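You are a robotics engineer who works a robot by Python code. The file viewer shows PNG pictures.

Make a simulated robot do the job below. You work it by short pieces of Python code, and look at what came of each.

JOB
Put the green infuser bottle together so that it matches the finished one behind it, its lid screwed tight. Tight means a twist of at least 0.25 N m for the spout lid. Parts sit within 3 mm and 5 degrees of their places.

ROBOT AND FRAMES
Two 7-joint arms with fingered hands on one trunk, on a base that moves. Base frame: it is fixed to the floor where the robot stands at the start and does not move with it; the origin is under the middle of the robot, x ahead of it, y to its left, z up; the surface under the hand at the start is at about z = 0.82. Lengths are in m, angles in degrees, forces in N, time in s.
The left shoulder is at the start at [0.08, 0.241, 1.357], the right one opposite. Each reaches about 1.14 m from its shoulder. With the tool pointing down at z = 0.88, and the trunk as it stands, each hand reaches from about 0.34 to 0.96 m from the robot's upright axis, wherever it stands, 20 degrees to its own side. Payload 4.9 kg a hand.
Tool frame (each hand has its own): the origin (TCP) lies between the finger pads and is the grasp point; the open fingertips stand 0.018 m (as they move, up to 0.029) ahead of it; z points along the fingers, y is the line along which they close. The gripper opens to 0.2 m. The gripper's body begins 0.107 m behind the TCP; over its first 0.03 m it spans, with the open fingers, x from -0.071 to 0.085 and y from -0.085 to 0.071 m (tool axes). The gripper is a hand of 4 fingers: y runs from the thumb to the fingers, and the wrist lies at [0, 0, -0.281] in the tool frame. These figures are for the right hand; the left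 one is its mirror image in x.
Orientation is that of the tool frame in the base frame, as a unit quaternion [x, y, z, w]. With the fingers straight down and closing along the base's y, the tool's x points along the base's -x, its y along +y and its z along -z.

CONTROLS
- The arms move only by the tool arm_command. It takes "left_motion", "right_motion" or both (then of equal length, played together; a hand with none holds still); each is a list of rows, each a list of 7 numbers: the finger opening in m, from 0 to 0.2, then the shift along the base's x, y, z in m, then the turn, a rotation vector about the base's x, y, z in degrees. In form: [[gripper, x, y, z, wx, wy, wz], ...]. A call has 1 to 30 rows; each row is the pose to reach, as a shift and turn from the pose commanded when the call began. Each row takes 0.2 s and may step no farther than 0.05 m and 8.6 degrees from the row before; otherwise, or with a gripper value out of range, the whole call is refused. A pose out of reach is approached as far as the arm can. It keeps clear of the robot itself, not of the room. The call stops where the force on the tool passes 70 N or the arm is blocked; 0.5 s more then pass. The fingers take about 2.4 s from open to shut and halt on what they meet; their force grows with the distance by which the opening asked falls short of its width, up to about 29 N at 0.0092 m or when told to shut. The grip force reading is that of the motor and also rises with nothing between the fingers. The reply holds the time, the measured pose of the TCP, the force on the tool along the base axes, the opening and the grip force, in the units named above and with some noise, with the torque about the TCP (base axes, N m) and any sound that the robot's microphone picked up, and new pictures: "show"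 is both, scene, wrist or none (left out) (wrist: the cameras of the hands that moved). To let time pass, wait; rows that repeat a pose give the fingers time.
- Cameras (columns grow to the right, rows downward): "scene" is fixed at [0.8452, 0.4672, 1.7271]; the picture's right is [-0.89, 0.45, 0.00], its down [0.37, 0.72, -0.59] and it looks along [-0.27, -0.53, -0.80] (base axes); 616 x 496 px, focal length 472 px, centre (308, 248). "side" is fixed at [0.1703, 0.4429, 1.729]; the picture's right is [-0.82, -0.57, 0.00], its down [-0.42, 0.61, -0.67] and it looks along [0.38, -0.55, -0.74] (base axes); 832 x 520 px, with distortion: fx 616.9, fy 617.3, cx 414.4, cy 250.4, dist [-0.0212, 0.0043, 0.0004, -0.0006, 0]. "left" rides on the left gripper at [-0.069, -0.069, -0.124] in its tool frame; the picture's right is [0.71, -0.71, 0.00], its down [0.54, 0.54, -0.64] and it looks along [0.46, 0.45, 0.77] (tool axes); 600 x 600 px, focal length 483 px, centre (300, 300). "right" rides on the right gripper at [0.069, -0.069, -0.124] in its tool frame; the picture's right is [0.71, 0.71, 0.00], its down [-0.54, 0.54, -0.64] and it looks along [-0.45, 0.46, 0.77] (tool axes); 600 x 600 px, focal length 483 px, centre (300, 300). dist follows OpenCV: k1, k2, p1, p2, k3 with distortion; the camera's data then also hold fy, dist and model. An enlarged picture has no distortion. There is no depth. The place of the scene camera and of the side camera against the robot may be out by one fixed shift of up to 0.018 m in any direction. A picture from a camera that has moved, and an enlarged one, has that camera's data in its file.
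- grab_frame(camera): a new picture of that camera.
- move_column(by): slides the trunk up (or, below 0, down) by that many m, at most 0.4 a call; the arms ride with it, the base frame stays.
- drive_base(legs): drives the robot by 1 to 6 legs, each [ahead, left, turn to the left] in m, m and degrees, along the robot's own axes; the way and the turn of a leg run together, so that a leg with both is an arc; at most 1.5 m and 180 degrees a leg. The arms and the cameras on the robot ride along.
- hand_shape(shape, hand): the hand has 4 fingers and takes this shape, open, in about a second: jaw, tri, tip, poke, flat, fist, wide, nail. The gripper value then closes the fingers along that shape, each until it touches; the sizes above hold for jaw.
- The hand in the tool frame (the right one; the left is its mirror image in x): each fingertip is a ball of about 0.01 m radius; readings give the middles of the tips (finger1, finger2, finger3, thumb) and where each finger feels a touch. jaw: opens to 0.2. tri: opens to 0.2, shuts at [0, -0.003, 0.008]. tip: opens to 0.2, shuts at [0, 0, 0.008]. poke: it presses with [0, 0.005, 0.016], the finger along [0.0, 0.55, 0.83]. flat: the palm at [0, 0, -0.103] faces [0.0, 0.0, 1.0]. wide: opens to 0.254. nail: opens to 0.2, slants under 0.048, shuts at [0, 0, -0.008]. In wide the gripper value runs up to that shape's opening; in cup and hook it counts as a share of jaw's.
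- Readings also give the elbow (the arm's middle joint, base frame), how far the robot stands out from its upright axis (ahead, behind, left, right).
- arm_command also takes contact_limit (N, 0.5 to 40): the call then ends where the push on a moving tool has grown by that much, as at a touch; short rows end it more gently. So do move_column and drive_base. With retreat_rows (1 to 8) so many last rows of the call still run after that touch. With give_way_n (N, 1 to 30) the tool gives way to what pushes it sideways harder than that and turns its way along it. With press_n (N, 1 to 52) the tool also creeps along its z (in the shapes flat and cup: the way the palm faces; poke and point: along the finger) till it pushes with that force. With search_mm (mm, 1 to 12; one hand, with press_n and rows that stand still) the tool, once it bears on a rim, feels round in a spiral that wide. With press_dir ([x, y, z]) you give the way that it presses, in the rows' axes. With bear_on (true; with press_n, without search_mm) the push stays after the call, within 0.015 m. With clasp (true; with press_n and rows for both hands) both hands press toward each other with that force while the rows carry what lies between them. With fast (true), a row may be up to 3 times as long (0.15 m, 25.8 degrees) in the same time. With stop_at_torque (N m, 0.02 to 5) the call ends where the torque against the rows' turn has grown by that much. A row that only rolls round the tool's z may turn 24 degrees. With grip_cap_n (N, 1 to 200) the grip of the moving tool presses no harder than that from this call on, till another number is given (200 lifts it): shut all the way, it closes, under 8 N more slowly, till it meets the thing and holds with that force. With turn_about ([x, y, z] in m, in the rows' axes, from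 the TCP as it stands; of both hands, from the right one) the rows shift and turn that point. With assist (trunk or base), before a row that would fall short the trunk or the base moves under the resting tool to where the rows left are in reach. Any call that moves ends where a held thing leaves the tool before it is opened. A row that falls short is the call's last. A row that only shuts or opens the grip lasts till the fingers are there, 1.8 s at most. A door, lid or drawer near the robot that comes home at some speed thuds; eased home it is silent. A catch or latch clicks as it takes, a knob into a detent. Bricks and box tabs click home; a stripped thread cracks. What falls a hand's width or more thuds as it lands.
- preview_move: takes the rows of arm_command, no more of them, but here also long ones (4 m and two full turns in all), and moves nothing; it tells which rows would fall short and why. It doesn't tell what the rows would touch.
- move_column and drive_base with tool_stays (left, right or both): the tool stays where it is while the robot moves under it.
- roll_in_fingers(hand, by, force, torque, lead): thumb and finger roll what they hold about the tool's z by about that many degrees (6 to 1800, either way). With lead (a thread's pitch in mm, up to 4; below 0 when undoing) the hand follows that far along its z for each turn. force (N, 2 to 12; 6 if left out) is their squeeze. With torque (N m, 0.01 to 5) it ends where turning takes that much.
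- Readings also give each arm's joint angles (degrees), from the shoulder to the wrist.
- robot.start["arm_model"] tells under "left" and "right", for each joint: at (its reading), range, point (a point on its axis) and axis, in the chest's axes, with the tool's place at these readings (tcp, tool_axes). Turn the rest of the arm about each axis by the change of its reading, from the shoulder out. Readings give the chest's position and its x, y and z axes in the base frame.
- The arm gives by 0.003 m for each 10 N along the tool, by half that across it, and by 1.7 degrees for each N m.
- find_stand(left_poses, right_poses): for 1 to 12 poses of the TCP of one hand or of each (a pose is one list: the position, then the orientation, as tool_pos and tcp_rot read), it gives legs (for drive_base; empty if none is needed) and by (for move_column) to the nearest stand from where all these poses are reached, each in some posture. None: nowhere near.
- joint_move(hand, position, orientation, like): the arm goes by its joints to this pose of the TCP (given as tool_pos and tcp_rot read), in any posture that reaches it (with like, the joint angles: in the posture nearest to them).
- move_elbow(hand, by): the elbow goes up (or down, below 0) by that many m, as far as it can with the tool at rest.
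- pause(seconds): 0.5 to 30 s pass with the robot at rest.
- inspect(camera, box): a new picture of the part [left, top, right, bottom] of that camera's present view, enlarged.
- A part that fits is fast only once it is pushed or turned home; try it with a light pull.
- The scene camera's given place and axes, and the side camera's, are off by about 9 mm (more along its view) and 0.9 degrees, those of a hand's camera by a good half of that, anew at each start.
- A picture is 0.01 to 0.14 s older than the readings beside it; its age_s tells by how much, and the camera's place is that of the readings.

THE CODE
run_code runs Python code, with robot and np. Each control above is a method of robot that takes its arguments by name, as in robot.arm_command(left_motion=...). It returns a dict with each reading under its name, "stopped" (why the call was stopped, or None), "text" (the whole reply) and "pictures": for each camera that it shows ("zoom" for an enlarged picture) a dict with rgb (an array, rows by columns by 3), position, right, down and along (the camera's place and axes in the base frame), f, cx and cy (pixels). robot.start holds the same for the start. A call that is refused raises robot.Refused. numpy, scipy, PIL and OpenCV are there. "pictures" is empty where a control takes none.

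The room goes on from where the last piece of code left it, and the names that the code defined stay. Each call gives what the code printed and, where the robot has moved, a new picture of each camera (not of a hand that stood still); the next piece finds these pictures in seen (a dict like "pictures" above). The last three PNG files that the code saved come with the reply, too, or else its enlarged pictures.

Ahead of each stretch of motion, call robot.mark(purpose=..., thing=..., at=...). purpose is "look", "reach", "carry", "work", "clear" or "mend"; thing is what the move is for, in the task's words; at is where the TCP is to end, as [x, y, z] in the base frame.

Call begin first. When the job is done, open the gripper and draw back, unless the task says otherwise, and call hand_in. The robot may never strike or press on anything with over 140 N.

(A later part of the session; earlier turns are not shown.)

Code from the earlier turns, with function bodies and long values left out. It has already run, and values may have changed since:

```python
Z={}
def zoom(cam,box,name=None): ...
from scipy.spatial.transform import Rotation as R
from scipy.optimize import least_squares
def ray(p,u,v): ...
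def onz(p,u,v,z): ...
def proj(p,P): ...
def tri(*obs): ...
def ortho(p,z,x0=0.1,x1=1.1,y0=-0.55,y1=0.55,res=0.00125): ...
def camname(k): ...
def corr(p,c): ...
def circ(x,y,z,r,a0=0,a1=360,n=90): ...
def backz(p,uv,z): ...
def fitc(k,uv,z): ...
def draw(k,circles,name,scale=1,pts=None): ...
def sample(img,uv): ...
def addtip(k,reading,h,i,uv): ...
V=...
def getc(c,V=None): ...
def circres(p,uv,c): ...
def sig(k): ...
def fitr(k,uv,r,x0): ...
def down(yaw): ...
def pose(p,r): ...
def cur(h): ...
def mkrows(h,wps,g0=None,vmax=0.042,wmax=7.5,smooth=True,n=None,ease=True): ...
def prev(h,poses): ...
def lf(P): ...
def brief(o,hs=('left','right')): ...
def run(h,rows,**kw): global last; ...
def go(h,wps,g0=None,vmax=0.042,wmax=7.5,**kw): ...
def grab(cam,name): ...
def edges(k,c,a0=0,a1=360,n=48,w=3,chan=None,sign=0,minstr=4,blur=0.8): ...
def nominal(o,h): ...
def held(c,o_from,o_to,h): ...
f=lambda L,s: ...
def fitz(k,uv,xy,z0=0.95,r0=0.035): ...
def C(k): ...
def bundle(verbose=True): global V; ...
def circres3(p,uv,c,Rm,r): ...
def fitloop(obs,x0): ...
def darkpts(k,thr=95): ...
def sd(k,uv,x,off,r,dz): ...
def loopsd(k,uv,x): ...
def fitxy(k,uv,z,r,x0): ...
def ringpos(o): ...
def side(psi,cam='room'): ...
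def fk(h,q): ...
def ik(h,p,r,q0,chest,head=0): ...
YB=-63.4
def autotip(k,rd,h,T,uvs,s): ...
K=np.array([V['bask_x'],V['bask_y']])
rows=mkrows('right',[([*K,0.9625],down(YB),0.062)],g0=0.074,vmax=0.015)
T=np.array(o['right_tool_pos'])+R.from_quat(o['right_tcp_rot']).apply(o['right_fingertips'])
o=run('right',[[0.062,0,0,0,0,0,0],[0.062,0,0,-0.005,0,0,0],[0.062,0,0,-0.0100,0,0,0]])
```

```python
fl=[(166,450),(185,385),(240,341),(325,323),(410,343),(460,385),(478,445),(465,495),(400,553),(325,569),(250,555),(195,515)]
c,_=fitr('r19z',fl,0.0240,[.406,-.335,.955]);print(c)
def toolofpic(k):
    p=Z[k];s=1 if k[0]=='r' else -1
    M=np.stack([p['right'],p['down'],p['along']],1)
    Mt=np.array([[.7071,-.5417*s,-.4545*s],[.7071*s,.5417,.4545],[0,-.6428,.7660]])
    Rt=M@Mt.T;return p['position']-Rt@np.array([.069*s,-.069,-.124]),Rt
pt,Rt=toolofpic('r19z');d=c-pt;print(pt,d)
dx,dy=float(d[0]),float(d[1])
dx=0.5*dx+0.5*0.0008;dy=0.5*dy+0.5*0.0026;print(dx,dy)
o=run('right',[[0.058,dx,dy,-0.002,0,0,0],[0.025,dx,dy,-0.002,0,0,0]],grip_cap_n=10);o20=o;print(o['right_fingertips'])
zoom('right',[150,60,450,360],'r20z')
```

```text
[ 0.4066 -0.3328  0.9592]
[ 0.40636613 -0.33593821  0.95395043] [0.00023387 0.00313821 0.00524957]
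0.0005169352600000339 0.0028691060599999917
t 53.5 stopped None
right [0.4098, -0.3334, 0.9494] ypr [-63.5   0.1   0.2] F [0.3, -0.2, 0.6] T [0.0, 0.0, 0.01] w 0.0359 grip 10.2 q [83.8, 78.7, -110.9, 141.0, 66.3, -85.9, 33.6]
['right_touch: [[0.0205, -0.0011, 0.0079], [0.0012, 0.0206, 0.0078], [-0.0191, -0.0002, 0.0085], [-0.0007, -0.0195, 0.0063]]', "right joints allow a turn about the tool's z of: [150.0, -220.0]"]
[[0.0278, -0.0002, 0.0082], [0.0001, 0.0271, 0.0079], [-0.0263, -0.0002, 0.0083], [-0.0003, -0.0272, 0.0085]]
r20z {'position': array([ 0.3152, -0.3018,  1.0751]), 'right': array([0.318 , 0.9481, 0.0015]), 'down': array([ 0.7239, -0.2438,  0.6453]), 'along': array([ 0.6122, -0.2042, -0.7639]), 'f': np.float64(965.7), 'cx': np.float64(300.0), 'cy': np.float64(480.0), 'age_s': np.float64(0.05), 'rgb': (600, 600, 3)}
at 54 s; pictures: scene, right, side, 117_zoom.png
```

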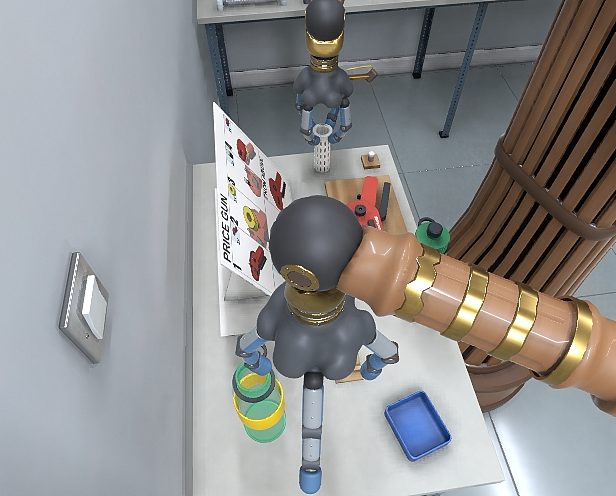

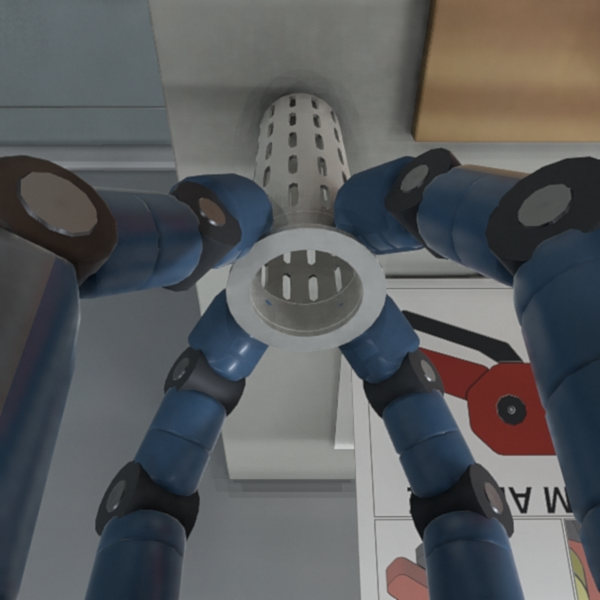

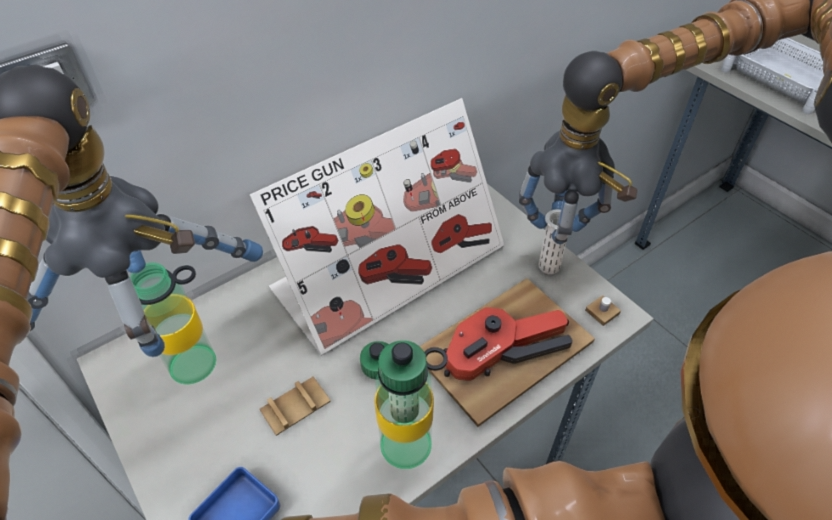

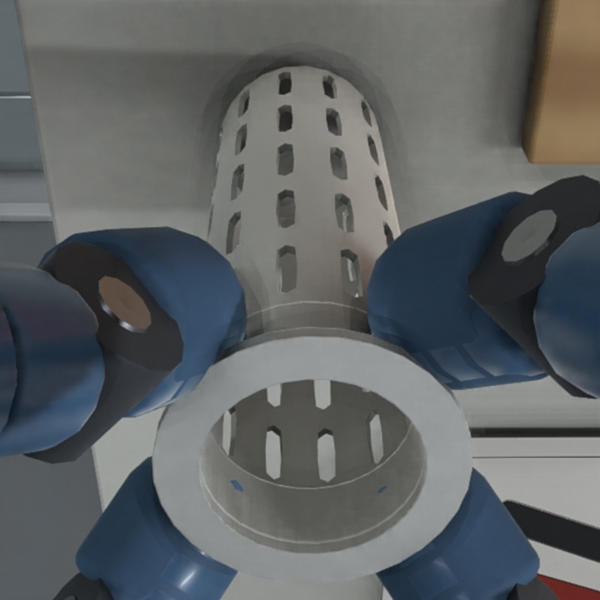

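```python
robot.mark(purpose='carry',thing='infuser basket',at=[0.806,0.201,1.07])
p,_=cur('right')
o=go('right',[([p[0]+0.002,p[1]+0.002,1.02],down(YB),0.025),([0.46,-0.27,1.16],down(YB),0.025)],g0=0.025,vmax=0.036)
assert o['stopped'] is None and o['right_gripper_width']>0.03
o=robot.drive_base(legs=[[0.065,0.17,0]]);last=o;o21=o;brief(o);print(o['robot x, y, heading'],o['chest position'])
```

```text
t 55.8 stopped None
right [0.4583, -0.2699, 1.1603] ypr [-63.1  -0.4  -0.3] F [-0.4, 0.0, -0.2] T [0.0, 0.04, 0.01] w 0.0358 grip 9.9 q [68.7, 91.6, -80.9, 139.3, 97.6, -95.1, 44.1]
['right_touch: [[0.0206, -0.0007, 0.008], [0.001, 0.02, 0.0074], [-0.0184, -0.0002, 0.0082], [-0.0008, -0.0199, 0.0063]]', "right joints allow a turn about the tool's z of: [130.0, -210.0]"]
t 57.9 stopped None
left [0.7938, 0.424, 1.1119] ypr [-119.8   -0.3   -0.2] F [-0.5, -0.4, -0.1] T [-0.02, 0.01, 0.02] w 0.1191 grip 0.0 q [45.6, 84.4, -82.9, 94.7, 85.0, -97.4, 18.6]
right [0.5254, -0.0984, 1.1605] ypr [-63.1  -0.4  -0.3] F [0.0, -0.5, 0.4] T [-0.01, 0.01, -0.01] w 0.0355 grip 10.3 q [68.7, 91.6, -80.9, 139.3, 97.6, -95.1, 44.1]
['right_touch: [[0.0209, -0.0007, 0.0079], [-0.0003, 0.0208, 0.0063], [-0.019, -0.0003, 0.0077], [-0.0008, -0.0201, 0.0066]]']
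[0.0663, 0.1699, -0.0] [0.0725, 0.1718, 1.3858]
at 58 s; pictures: scene, right, left, side
```

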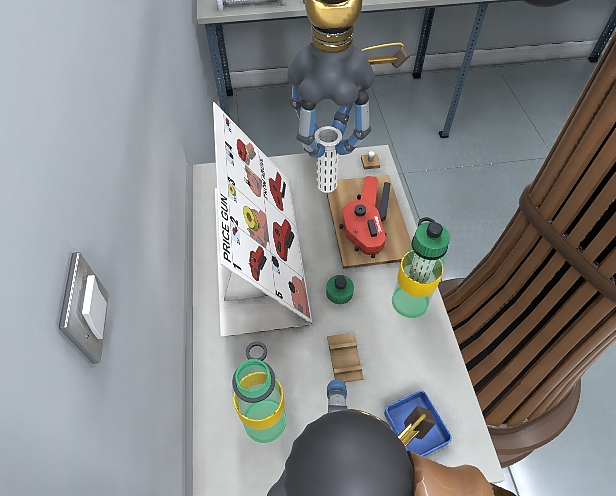

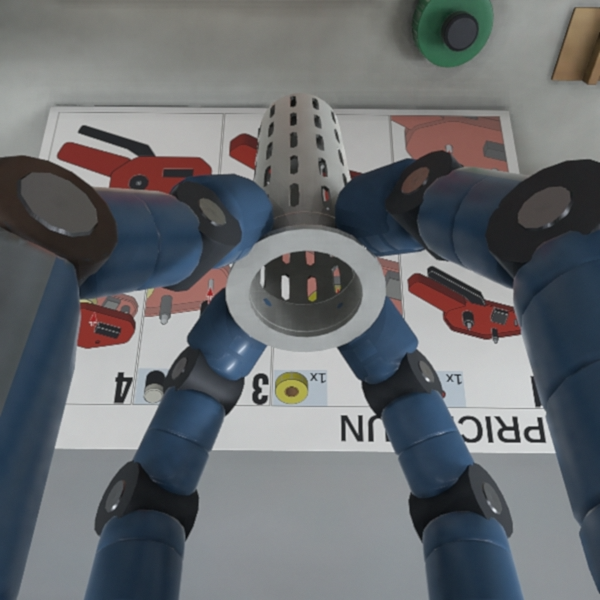

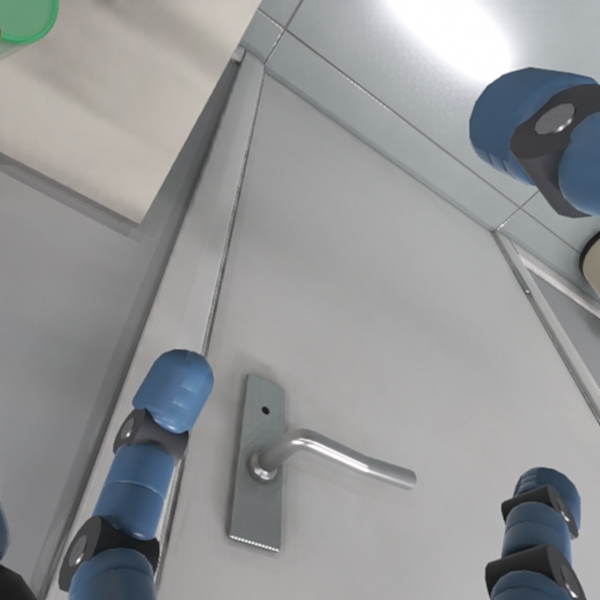

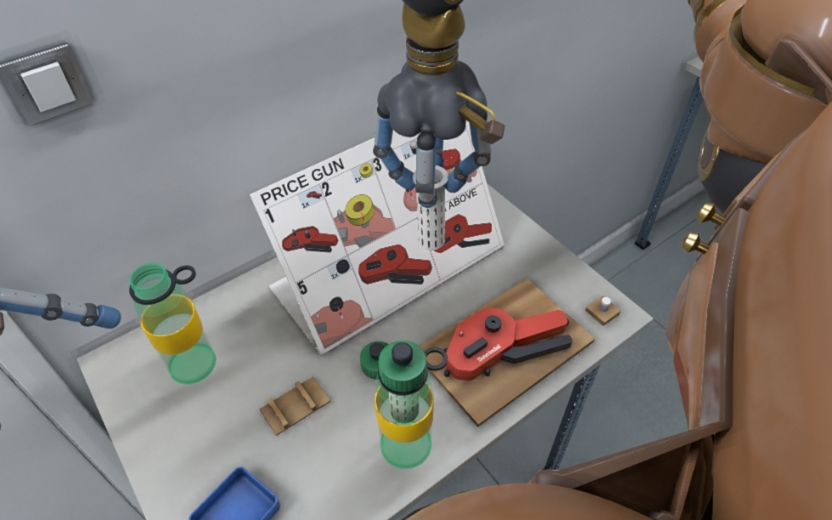

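```python
zoom('side',[115,250,235,390],'s_21');zoom('scene',[215,335,305,450],'c_21')
cs=[getc(c) for c in ['neck2','bot2','slt2','neckin2']]+[np.array([V['b2_x'],V['b2_y'],V['z_neck']-0.0225,.0319])]
draw('s_21',cs,'a.png',1.5);draw('c_21',cs,'b.png',1.5)
PSI=-75;zd=np.array([np.cos(np.radians(PSI)),np.sin(np.radians(PSI)),0]);B2=np.array([V['b2_x'],V['b2_y']])
H=np.r_[B2,0.940]-0.006*zd
wl=[(H-0.15*zd+[0.008,0.015,0.035],R.concatenate([side(PSI)])[0],0.155),(H-0.07*zd,side(PSI),0.155),(H,side(PSI),0.15)]
rows=mkrows('left',wl,g0=0.2,vmax=0.035);print(len(rows))
print(robot.preview_move(left_motion=rows)['text'])
```

```text
s_21 {'position': array([0.1703, 0.4429, 1.729 ]), 'right': array([-0.8232, -0.5677,  0.    ]), 'down': array([-0.4224,  0.6125, -0.6681]), 'along': array([ 0.3793, -0.55  , -0.7441]), 'f': np.float64(2274.7), 'cx': np.float64(1301.7), 'cy': np.float64(1.5), 'age_s': np.float64(0.11), 'rgb': (518, 832, 3)}
c_21 {'position': array([0.8452, 0.4672, 1.7271]), 'right': array([-0.8909,  0.4542,  0.    ]), 'down': array([ 0.3656,  0.7171, -0.5934]), 'along': array([-0.2695, -0.5287, -0.8049]), 'f': np.float64(2034.7), 'cx': np.float64(515.0), 'cy': np.float64(-375.2), 'age_s': np.float64(0.049), 'rgb': (496, 616, 3)}
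19
every row is in reach
left fingertips at the last pose, as now bent (base frame): [[0.702, 0.191, 1.044], [0.854, 0.21, 0.99], [0.899, 0.241, 0.84], [0.759, 0.185, 0.891]]
at 58 s; pictures: scene, side, a.png, b.png
```

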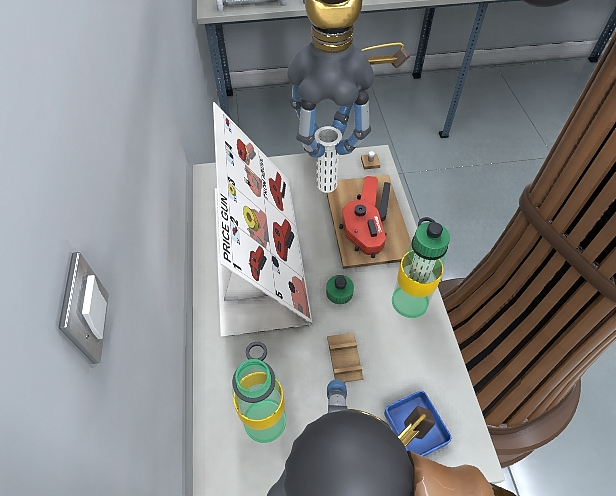

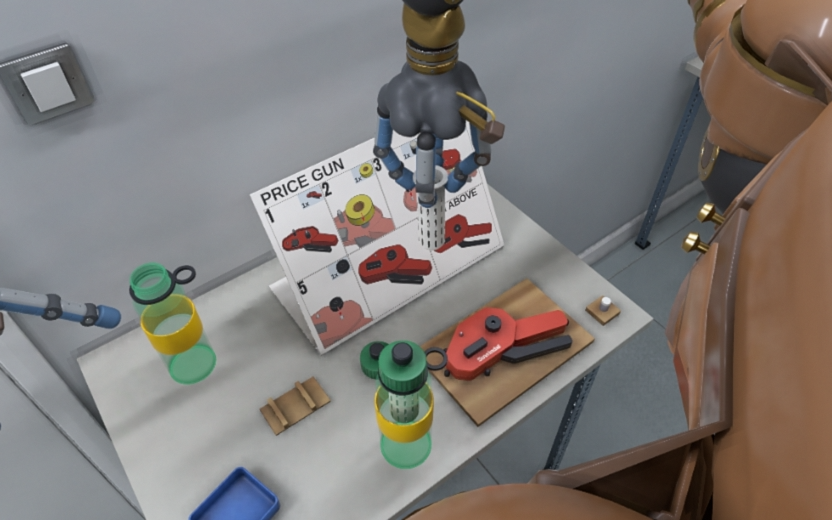

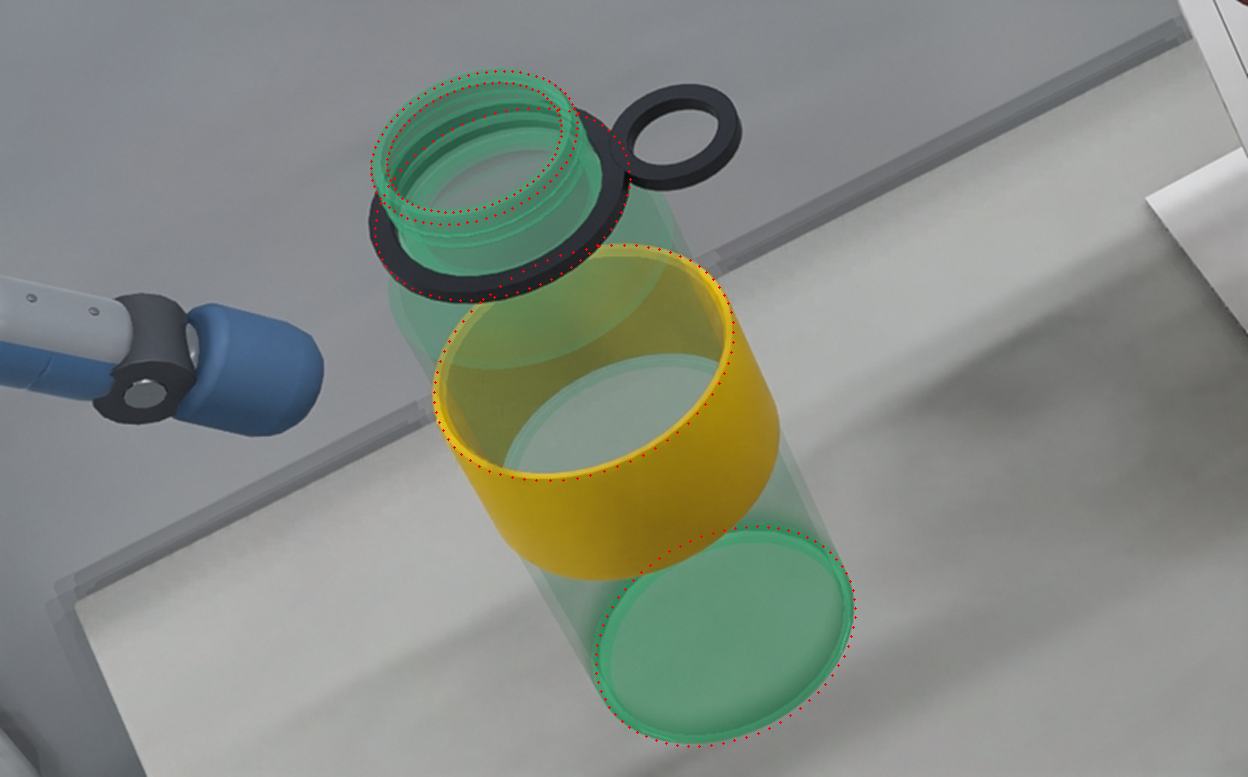

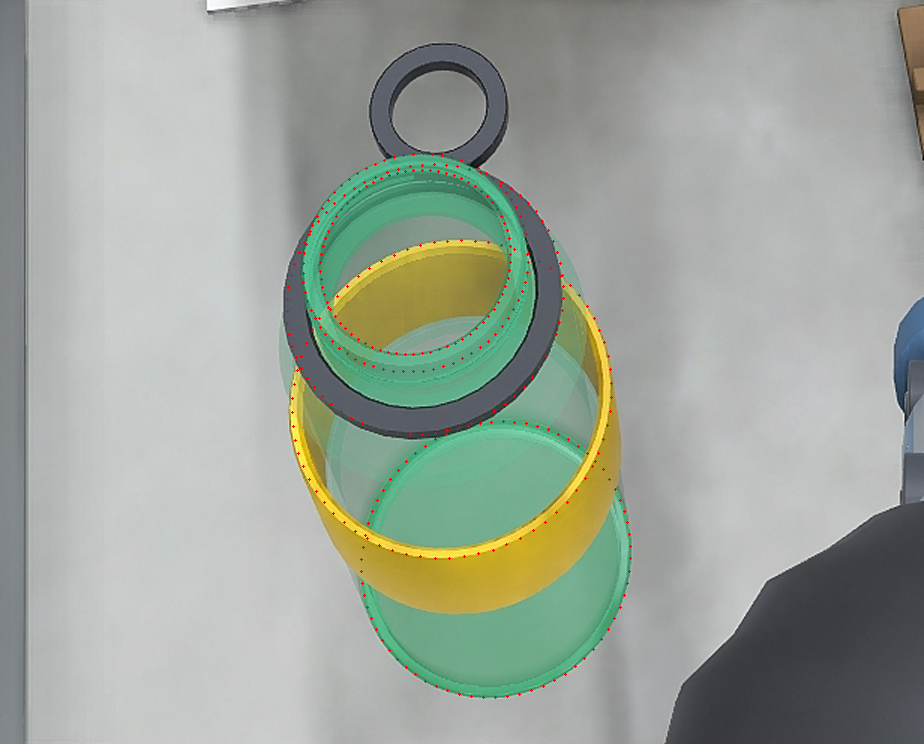

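```python
robot.mark(purpose='reach',thing='bottle body',at=[float(x) for x in H])
o=robot.hand_shape(shape='jaw',hand='left');last=o
wl=[(H-0.15*zd+[0.008,0.015,0.035],side(PSI),0.155),(H-0.075*zd,side(PSI),0.155)]
o=go('left',wl,g0=0.2,vmax=0.035,wmax=6.5);o22=o;print(o['left_elbow'],np.degrees((R.from_quat(o['left_tcp_rot'])*side(PSI).inv()).as_rotvec()),H-0.075*zd,o['left_fingertips'])
grab('left','l22');draw('l22',[getc('bot2'),getc('slt2'),getc('slt2')-[0,0,.049,0]],'a.png',1.3)
```

```text
t 63.6 stopped None
left [0.786, 0.2793, 0.9396] ypr [-165.1  -45.    89.8] F [0.3, 0.3, 0.6] T [0.01, -0.01, 0.03] w 0.1562 grip 0.0 q [57.2, 28.1, -67.5, 75.8, 116.6, -68.8, -47.7]
['right_touch: [[0.0207, 0.0, 0.0085], [0.0006, 0.0212, 0.0072], [-0.0199, 0.0012, 0.008], [-0.0007, -0.0191, 0.0066]]', "left joints allow a turn about the tool's z of: [120.0, -240.0]"]
[0.3012, 0.5779, 0.9994] [ 0.14680142  0.03285534 -0.20322461] [0.78454708 0.27902134 0.94      ] [[-0.0882, -0.0001, 0.0088], [-0.0001, 0.0876, 0.008], [0.0881, 0.0, 0.0076], [0.0008, -0.0872, 0.0078]]
at 64 s; pictures: scene, left, side, a.png
```

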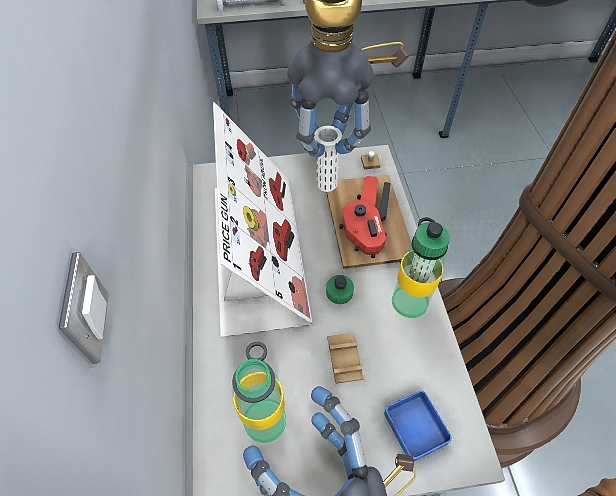

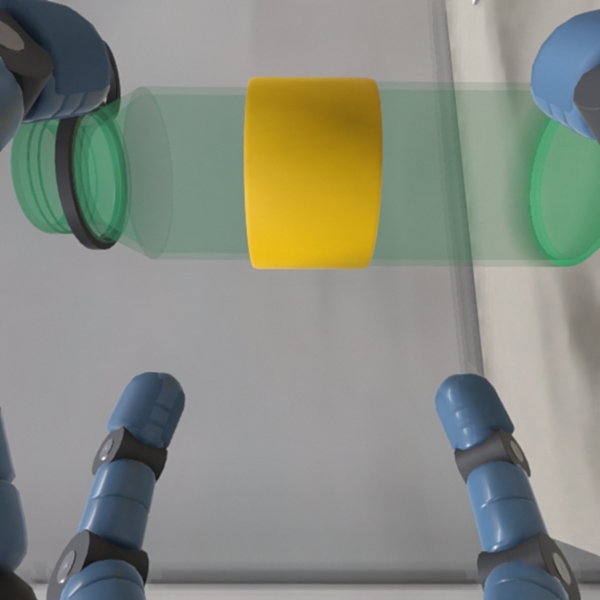

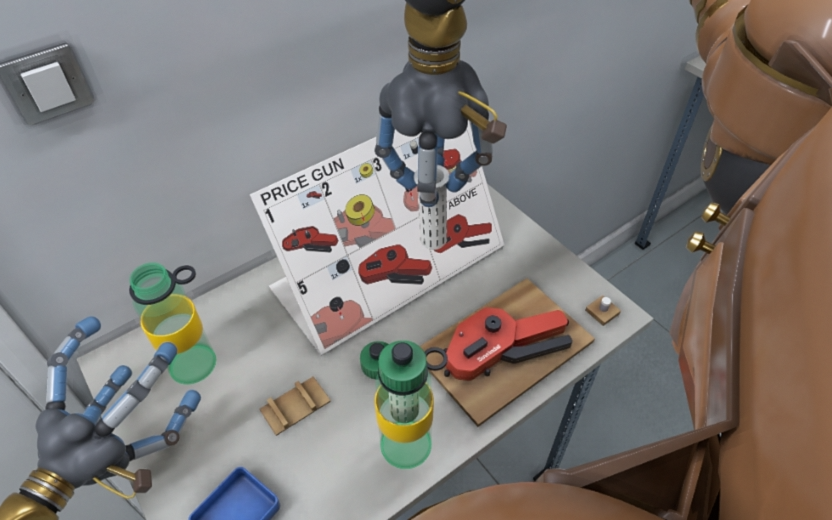

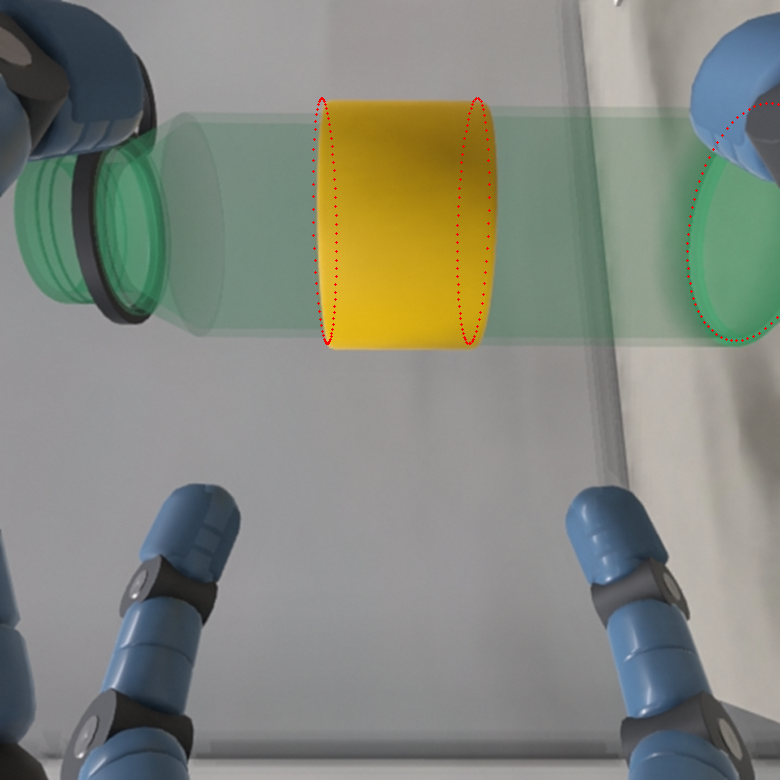

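```python
H2=H+0.0006*np.array([0.966,0.259,0])
rows=mkrows('left',[(H-0.03*zd,side(PSI),0.155),(H2,side(PSI),0.135)],g0=0.155,vmax=0.022)
o=run('left',rows);print(H2)
p,_=cur('left');assert np.linalg.norm(p-H2)<0.004
o=run('left',[[0.08,0,0,0,0,0,0]],grip_cap_n=20);o23=o;print(o['left_fingertips'])
zoom('side',[100,245,250,410],'s_23');zoom('scene',[195,335,335,470],'c_23')
draw('s_23',cs,'a.png',1.5);draw('c_23',cs,'b.png',1.5)
```

```text
t 65.2 stopped None
left [0.8035, 0.2081, 0.9402] ypr [-164.9  -45.5   90.1] F [0.2, -0.2, -0.7] T [-0.03, 0.02, 0.02] w 0.1395 grip 5.1 q [49.2, 28.5, -67.2, 74.8, 118.0, -61.2, -48.3]
['right_touch: [[0.0212, -0.0012, 0.0078], [0.0007, 0.0199, 0.0071], [-0.0198, 0.0002, 0.0078], [-0.0011, -0.0195, 0.0055]]', "left joints allow a turn about the tool's z of: [120.0, -240.0]"]
[0.80453811 0.20673231 0.94      ]
t 66.3 stopped None
left [0.8035, 0.208, 0.9402] ypr [-165.   -45.6   90.1] F [-1.4, -0.3, -0.4] T [-0.01, 0.08, 0.02] w 0.1033 grip 20.1 q [49.2, 28.5, -67.2, 74.8, 117.9, -61.1, -48.2]
['left_touch: [[-0.0554, 0.0034, 0.0073], [-0.003, 0.0519, 0.0071], [0.0569, -0.002, 0.0083], [0.0046, -0.0581, 0.0078]]', 'right_touch: [[0.0209, -0.0015, 0.008], [0.0014, 0.0215, 0.0077], [-0.0195, 0.001, 0.0084], [-0.0001, -0.0199, 0.0055]]', "left joints allow a turn about the tool's z of: [120.0, -240.0]"]
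[[-0.0593, -0.0026, 0.0074], [0.0012, 0.0566, 0.007], [0.0609, 0.0039, 0.0084], [0.0004, -0.0626, 0.0081]]
s_23 {'position': array([0.1703, 0.4429, 1.729 ]), 'right': array([-0.8232, -0.5677,  0.    ]), 'down': array([-0.4224,  0.6125, -0.6681]), 'along': array([ 0.3793, -0.55  , -0.7441]), 'f': np.float64(1928.2), 'cx': np.float64(1167.0), 'cy': np.float64(17.2), 'age_s': np.float64(0.052), 'rgb': (518, 832, 3)}
c_23 {'position': array([0.8452, 0.4672, 1.7271]), 'right': array([-0.8909,  0.4542,  0.    ]), 'down': array([ 0.3656,  0.7171, -0.5934]), 'along': array([-0.2695, -0.5287, -0.8049]), 'f': np.float64(1733.3), 'cx': np.float64(466.0), 'cy': np.float64(-319.6), 'age_s': np.float64(0.059), 'rgb': (496, 616, 3)}
at 66 s; pictures: scene, left, side, a.png, b.png
```

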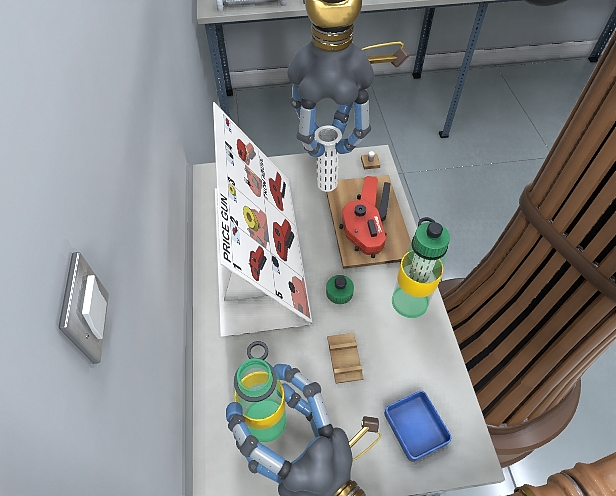

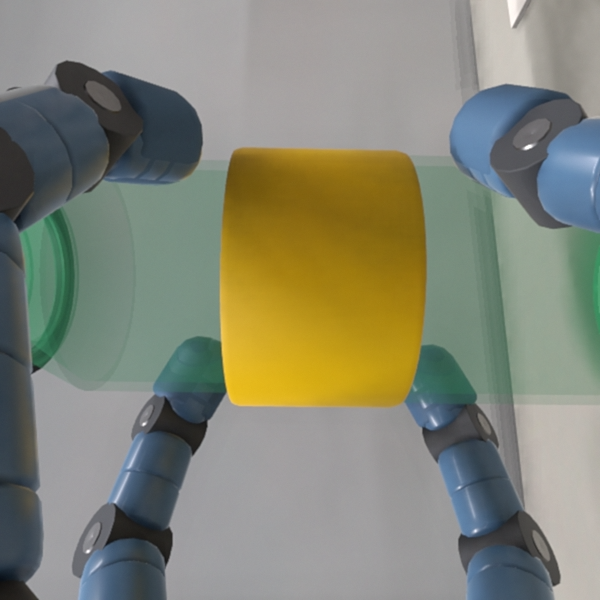

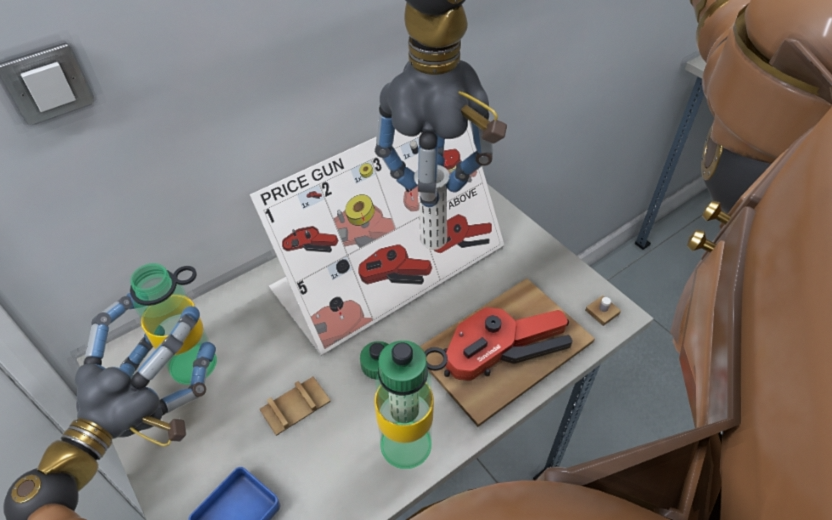

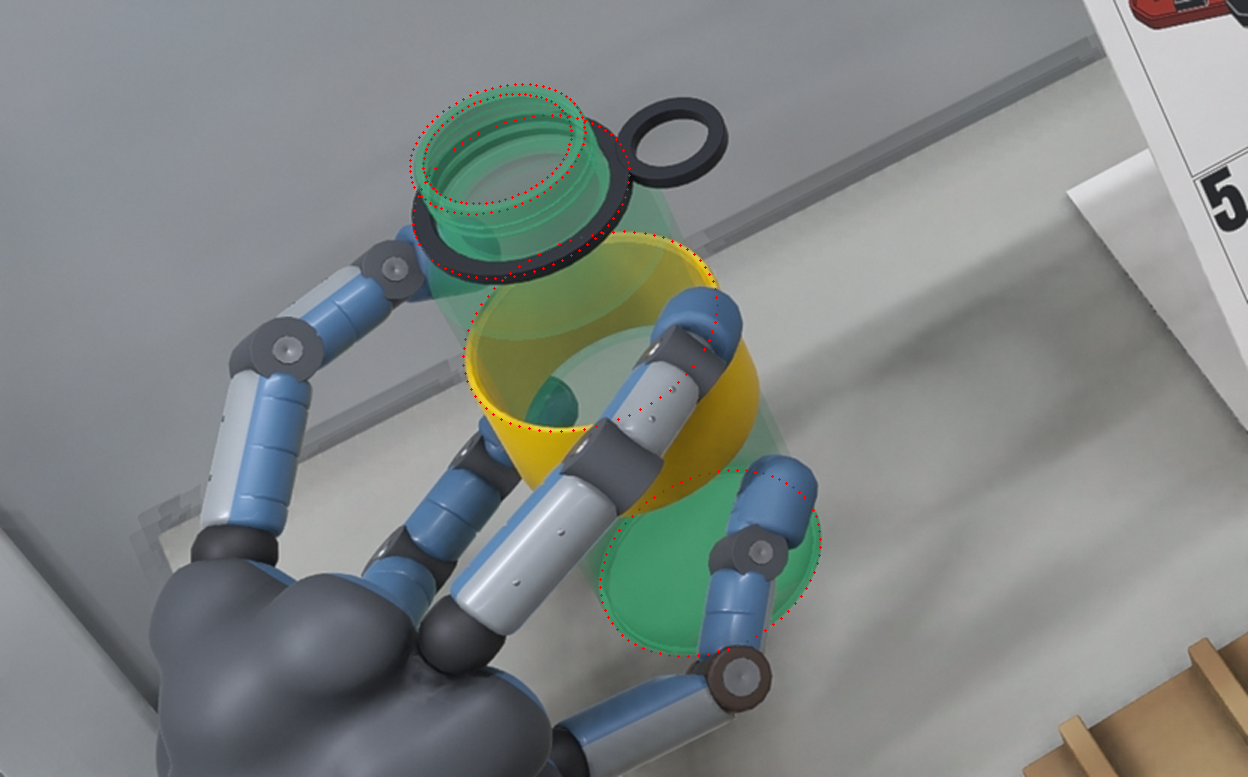

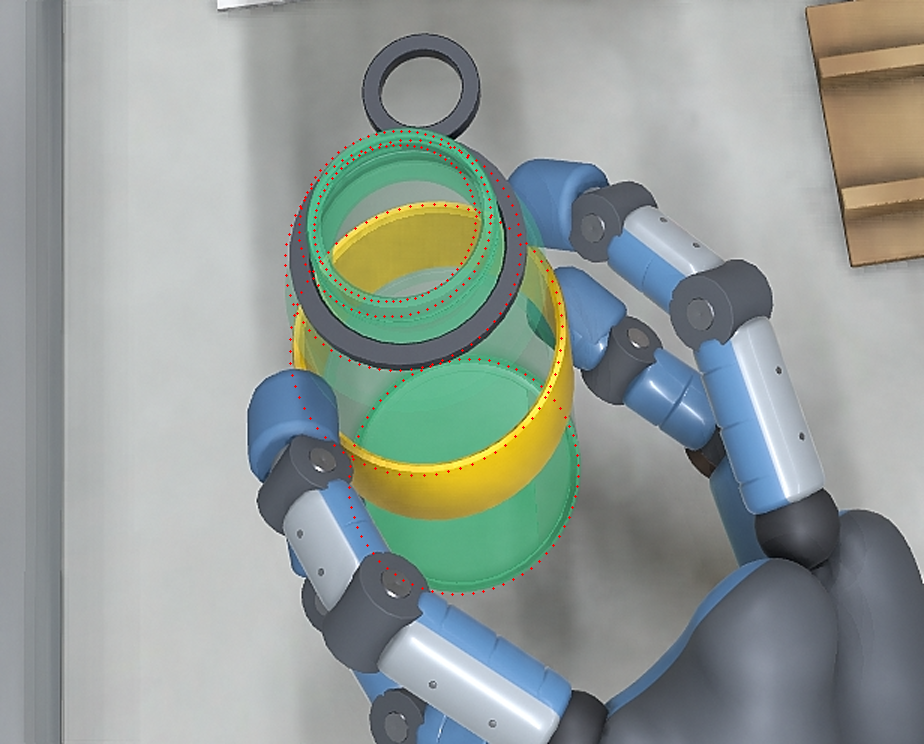

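```python
N2=np.array([0.8043,0.2008])
robot.mark(purpose='carry',thing='infuser basket',at=[float(N2[0]),float(N2[1]),1.075])
o=go('right',[([0.62,0.02,1.215],down(YB),0.025),([0.75,0.15,1.225],down(YB),0.025),([*N2,1.203],down(YB),0.025)],g0=0.025,vmax=0.034);o24=o;brief(o,('left',))
zoom('right',[200,20,400,220],'r24z');zoom('side',[85,150,215,320],'s_24');zoom('scene',[190,270,300,410],'c_24')
nk=np.r_[N2,V['z_neck'],V['r_neck']];nki=np.r_[N2,V['z_neck'],V['r_nin']]
draw('r24z',[nk,nki],'a.png',1.5);draw('s_24',[nk,nki],'b.png',1.5);draw('c_24',[nk,nki],'c.png',1.5)
```

```text
t 70.4 stopped None
right [0.8047, 0.2017, 1.2026] ypr [-63.5  -0.1  -0.1] F [-0.4, 0.0, -0.2] T [-0.03, 0.01, 0.01] w 0.0355 grip 9.8 q [15.9, 96.7, -85.5, 80.0, 95.6, -95.6, 38.2]
['left_touch: [[-0.0546, 0.0019, 0.0071], [-0.0029, 0.0525, 0.0066], [0.0568, -0.003, 0.0066], [0.0038, -0.0575, 0.0085]]', 'right_touch: [[0.0203, -0.0004, 0.0076], [-0.0003, 0.0209, 0.008], [-0.0199, 0.0008, 0.0081], [-0.0001, -0.019, 0.0056]]', "right joints allow a turn about the tool's z of: [130.0, -210.0]"]
t 70.4 stopped None
left [0.8037, 0.2097, 0.9404] ypr [-165.   -45.3   90.2] F [-0.9, 1.4, 0.1] T [0.04, -0.03, -0.01] w 0.1037 grip 20.3 q [49.4, 28.4, -67.2, 74.9, 117.8, -61.2, -48.4]
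['left_touch: [[-0.0546, 0.0019, 0.0071], [-0.0029, 0.0525, 0.0066], [0.0568, -0.003, 0.0066], [0.0038, -0.0575, 0.0085]]', 'right_touch: [[0.0203, -0.0004, 0.0076], [-0.0003, 0.0209, 0.008], [-0.0199, 0.0008, 0.0081], [-0.0001, -0.019, 0.0056]]', "right joints allow a turn about the tool's z of: [130.0, -210.0]"]
r24z {'position': array([0.7111, 0.2336, 1.3275]), 'right': array([ 0.318 ,  0.948 , -0.0019]), 'down': array([ 0.7265, -0.2425,  0.6429]), 'along': array([ 0.6091, -0.2059, -0.7659]), 'f': np.float64(1448.6), 'cx': np.float64(300.0), 'cy': np.float64(840.0), 'age_s': np.float64(0.043), 'rgb': (600, 600, 3)}
s_24 {'position': array([0.1703, 0.4429, 1.729 ]), 'right': array([-0.8232, -0.5677,  0.    ]), 'down': array([-0.4224,  0.6125, -0.6681]), 'along': array([ 0.3793, -0.55  , -0.7441]), 'f': np.float64(1872.6), 'cx': np.float64(1221.7), 'cy': np.float64(306.4), 'age_s': np.float64(0.051), 'rgb': (518, 832, 3)}
c_24 {'position': array([0.8452, 0.4672, 1.7271]), 'right': array([-0.8909,  0.4542,  0.    ]), 'down': array([ 0.3656,  0.7171, -0.5934]), 'along': array([-0.2695, -0.5287, -0.8049]), 'f': np.float64(1671.4), 'cx': np.float64(531.2), 'cy': np.float64(-77.9), 'age_s': np.float64(0.057), 'rgb': (496, 616, 3)}
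at 70 s; pictures: scene, right, side, a.png, b.png, c.png
```

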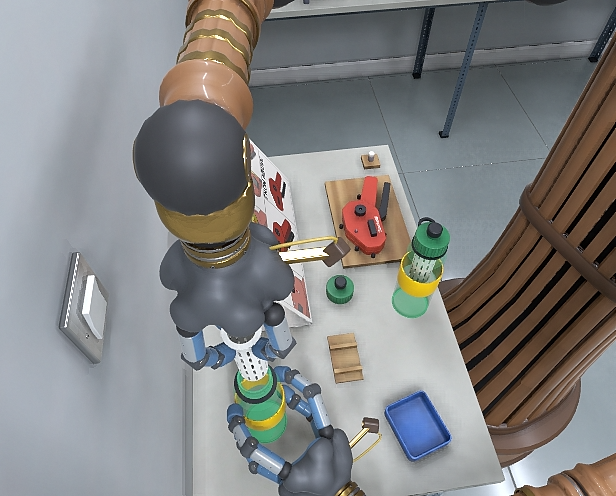

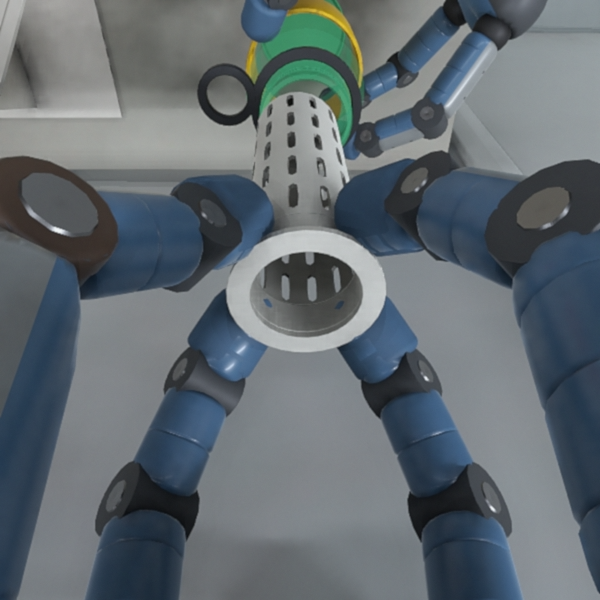

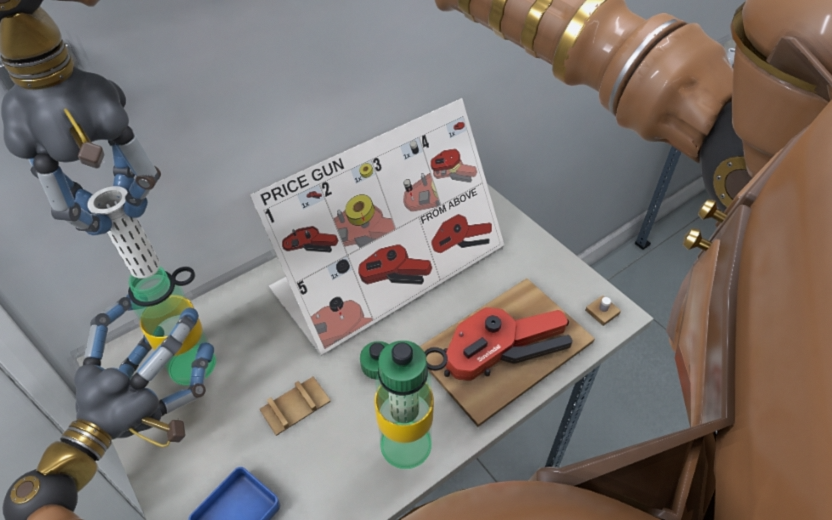

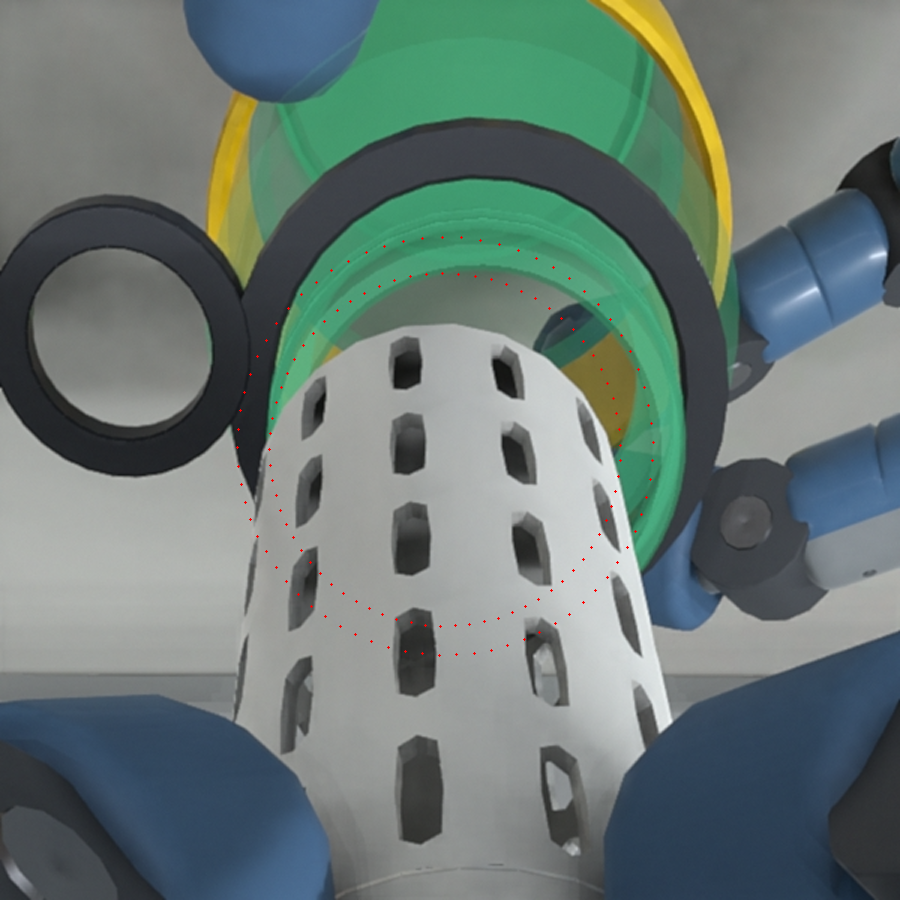

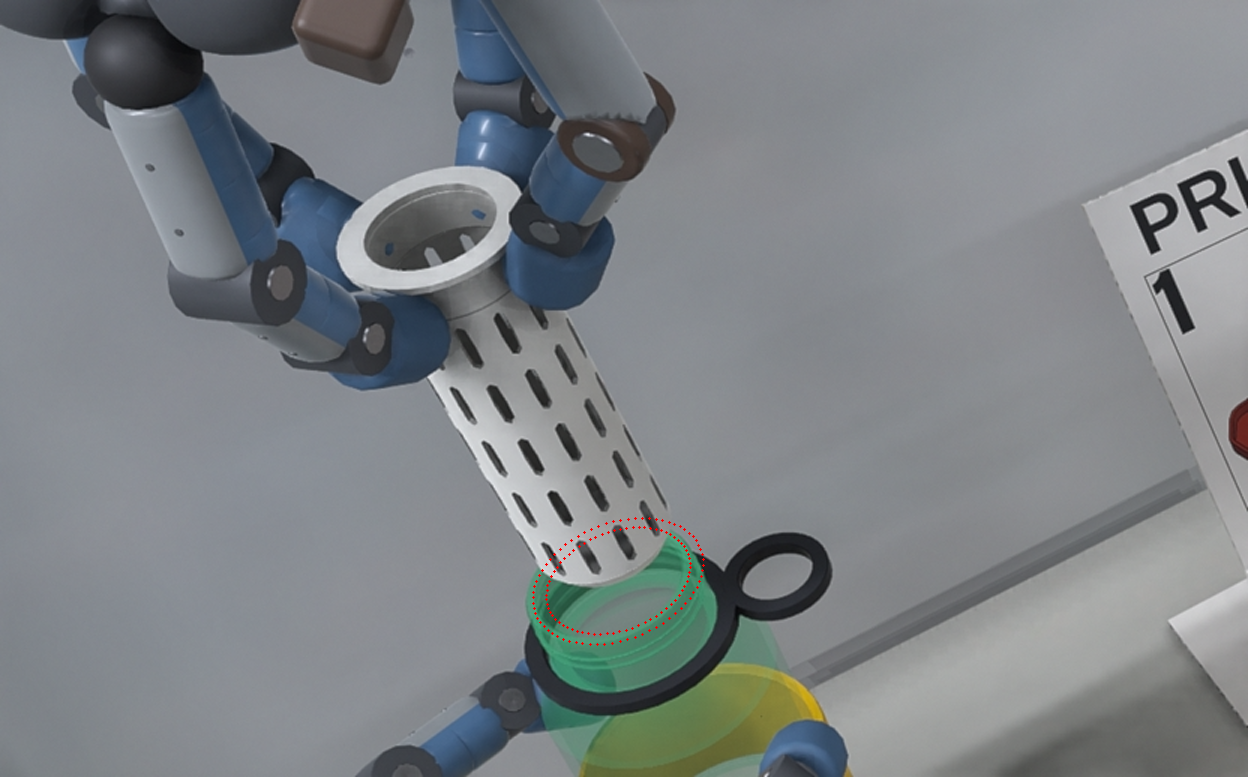

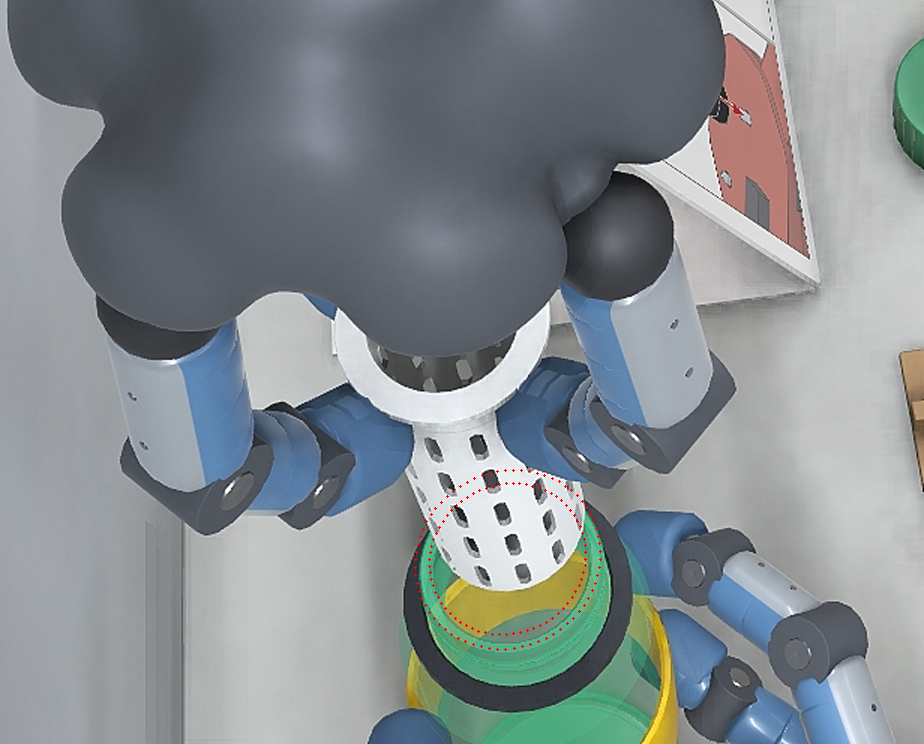

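```python
def fitmulti(obs,x0,r,zfix=None):
    def res(q): return np.concatenate([circres(C(k),uv,np.r_[q[:2],q[2] if zfix is None else zfix,(r if rr is None else rr)])/sig(k) for k,uv,rr in obs]+[[(q[2]-x0[2])/0.02]])
    s=least_squares(res,x0,x_scale=.001,loss='soft_l1');return np.round(s.x,4),round(float(np.sqrt(np.mean(s.fun**2))),1)
nS=[('s_24',f([(528,605),(540,575),(545,635),(590,647),(640,634),(680,603),(698,565),(690,540)],1.5),None)]
nC=[('c_24',f([(422,575),(432,615),(465,645),(505,654),(555,641),(590,605),(603,555)],1.5),None)]
nR=[('r24z',f([(277,400),(310,315),(380,257),(478,233),(570,254),(640,313),(677,400),(680,480),(655,552)],1.5),None)]
print('neck side+scene',fitmulti(nS+nC,[.805,.203,1.059],.0251),'hand',fitmulti(nR,[.805,.203,1.059],.0251,1.059))
print('loop hand',fitc('r24z',f([(235,420),(260,255),(340,165),(478,125),(600,158),(690,250),(727,400),(710,490)],1.5),1.0365))
fS=[('s_24',f([(337,248),(358,208),(410,176),(460,166),(500,173),(500,245),(450,278),(390,290),(350,277)],1.5),None)]
fC=[('c_24',f([(335,330),(345,375),(385,412),(435,423),(490,410),(530,370),(549,320)],1.5),None)]
print('flange',fitmulti(fS+fC,[.805,.201,1.207],.024))
bS=[('s_24',f([(545,570),(565,582),(595,586),(630,576),(655,558),(667,535)],1.5),None)]
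bC=[('c_24',f([(437,545),(455,572),(485,588),(510,591),(545,582),(572,557),(585,525)],1.5),None)]
bR=[('r24z',f([(270,440),(298,385),(340,350),(400,327),(445,324),(500,334),(555,365),(600,425)],1.5),None)]
print('foot',fitmulti(bS+bC,[.805,.201,1.08],.020),'hand',fitmulti(bR,[.805,.201,1.08],.020,1.082))
```

```text
neck side+scene (array([0.804 , 0.2028, 1.0597]), 0.8) hand (array([0.8048, 0.2047, 1.059 ]), 1.4)
loop hand [0.80604279 0.2047022  1.0365     0.0324979 ]
flange (array([0.8052, 0.2023, 1.209 ]), 1.0)
foot (array([0.8009, 0.1999, 1.0816]), 0.8) hand (array([0.8014, 0.201 , 1.08  ]), 1.0)
at 70 s; pictures: none, as the robot has not moved
```

```python
rows=[[0.025,-0.0009*a,0.0009*a,-0.015*b,1.1*a,-1.9*a,0] for a,b in[(0.4,0.25),(0.85,0.65),(1,1)]]
o=run('right',rows);o25=o
zoom('right',[200,20,400,220],'r25z');zoom('side',[110,235,200,315],'s_25');zoom('scene',[215,340,295,410],'c_25')
```

```text
t 71.4 stopped None
right [0.804, 0.2031, 1.1891] ypr [-63.5   0.3   1.8] F [-0.8, -0.1, 0.2] T [-0.04, -0.02, -0.01] w 0.0355 grip 9.9 q [17.0, 95.5, -85.7, 82.4, 93.6, -93.3, 39.2]
['left_touch: [[-0.0535, 0.0016, 0.0072], [-0.0023, 0.0515, 0.0068], [0.0571, -0.0031, 0.0075], [0.0037, -0.0572, 0.0076]]', 'right_touch: [[0.0194, -0.0018, 0.0082], [-0.0002, 0.0206, 0.0072], [-0.0196, 0.001, 0.0078], [-0.001, -0.0189, 0.0057]]', "right joints allow a turn about the tool's z of: [130.0, -210.0]"]
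r25z {'position': array([0.7084, 0.2316, 1.311 ]), 'right': array([0.3165, 0.9484, 0.0222]), 'down': array([ 0.7088, -0.252 ,  0.6588]), 'along': array([ 0.6305, -0.1928, -0.7519]), 'f': np.float64(1448.6), 'cx': np.float64(300.0), 'cy': np.float64(840.0), 'age_s': np.float64(0.022), 'rgb': (600, 600, 3)}
s_25 {'position': array([0.1703, 0.4429, 1.729 ]), 'right': array([-0.8232, -0.5677,  0.    ]), 'down': array([-0.4224,  0.6125, -0.6681]), 'along': array([ 0.3793, -0.55  , -0.7441]), 'f': np.float64(3983.2), 'cx': np.float64(2096.1), 'cy': np.float64(99.8), 'age_s': np.float64(0.063), 'rgb': (518, 832, 3)}
c_25 {'position': array([0.8452, 0.4672, 1.7271]), 'right': array([-0.8909,  0.4542,  0.    ]), 'down': array([ 0.3656,  0.7171, -0.5934]), 'along': array([-0.2695, -0.5287, -0.8049]), 'f': np.float64(3342.8), 'cx': np.float64(683.5), 'cy': np.float64(-651.9), 'age_s': np.float64(0.07), 'rgb': (496, 616, 3)}
at 71 s; pictures: scene, right, side, 141_zoom.png, 142_zoom.png, 143_zoom.png
```

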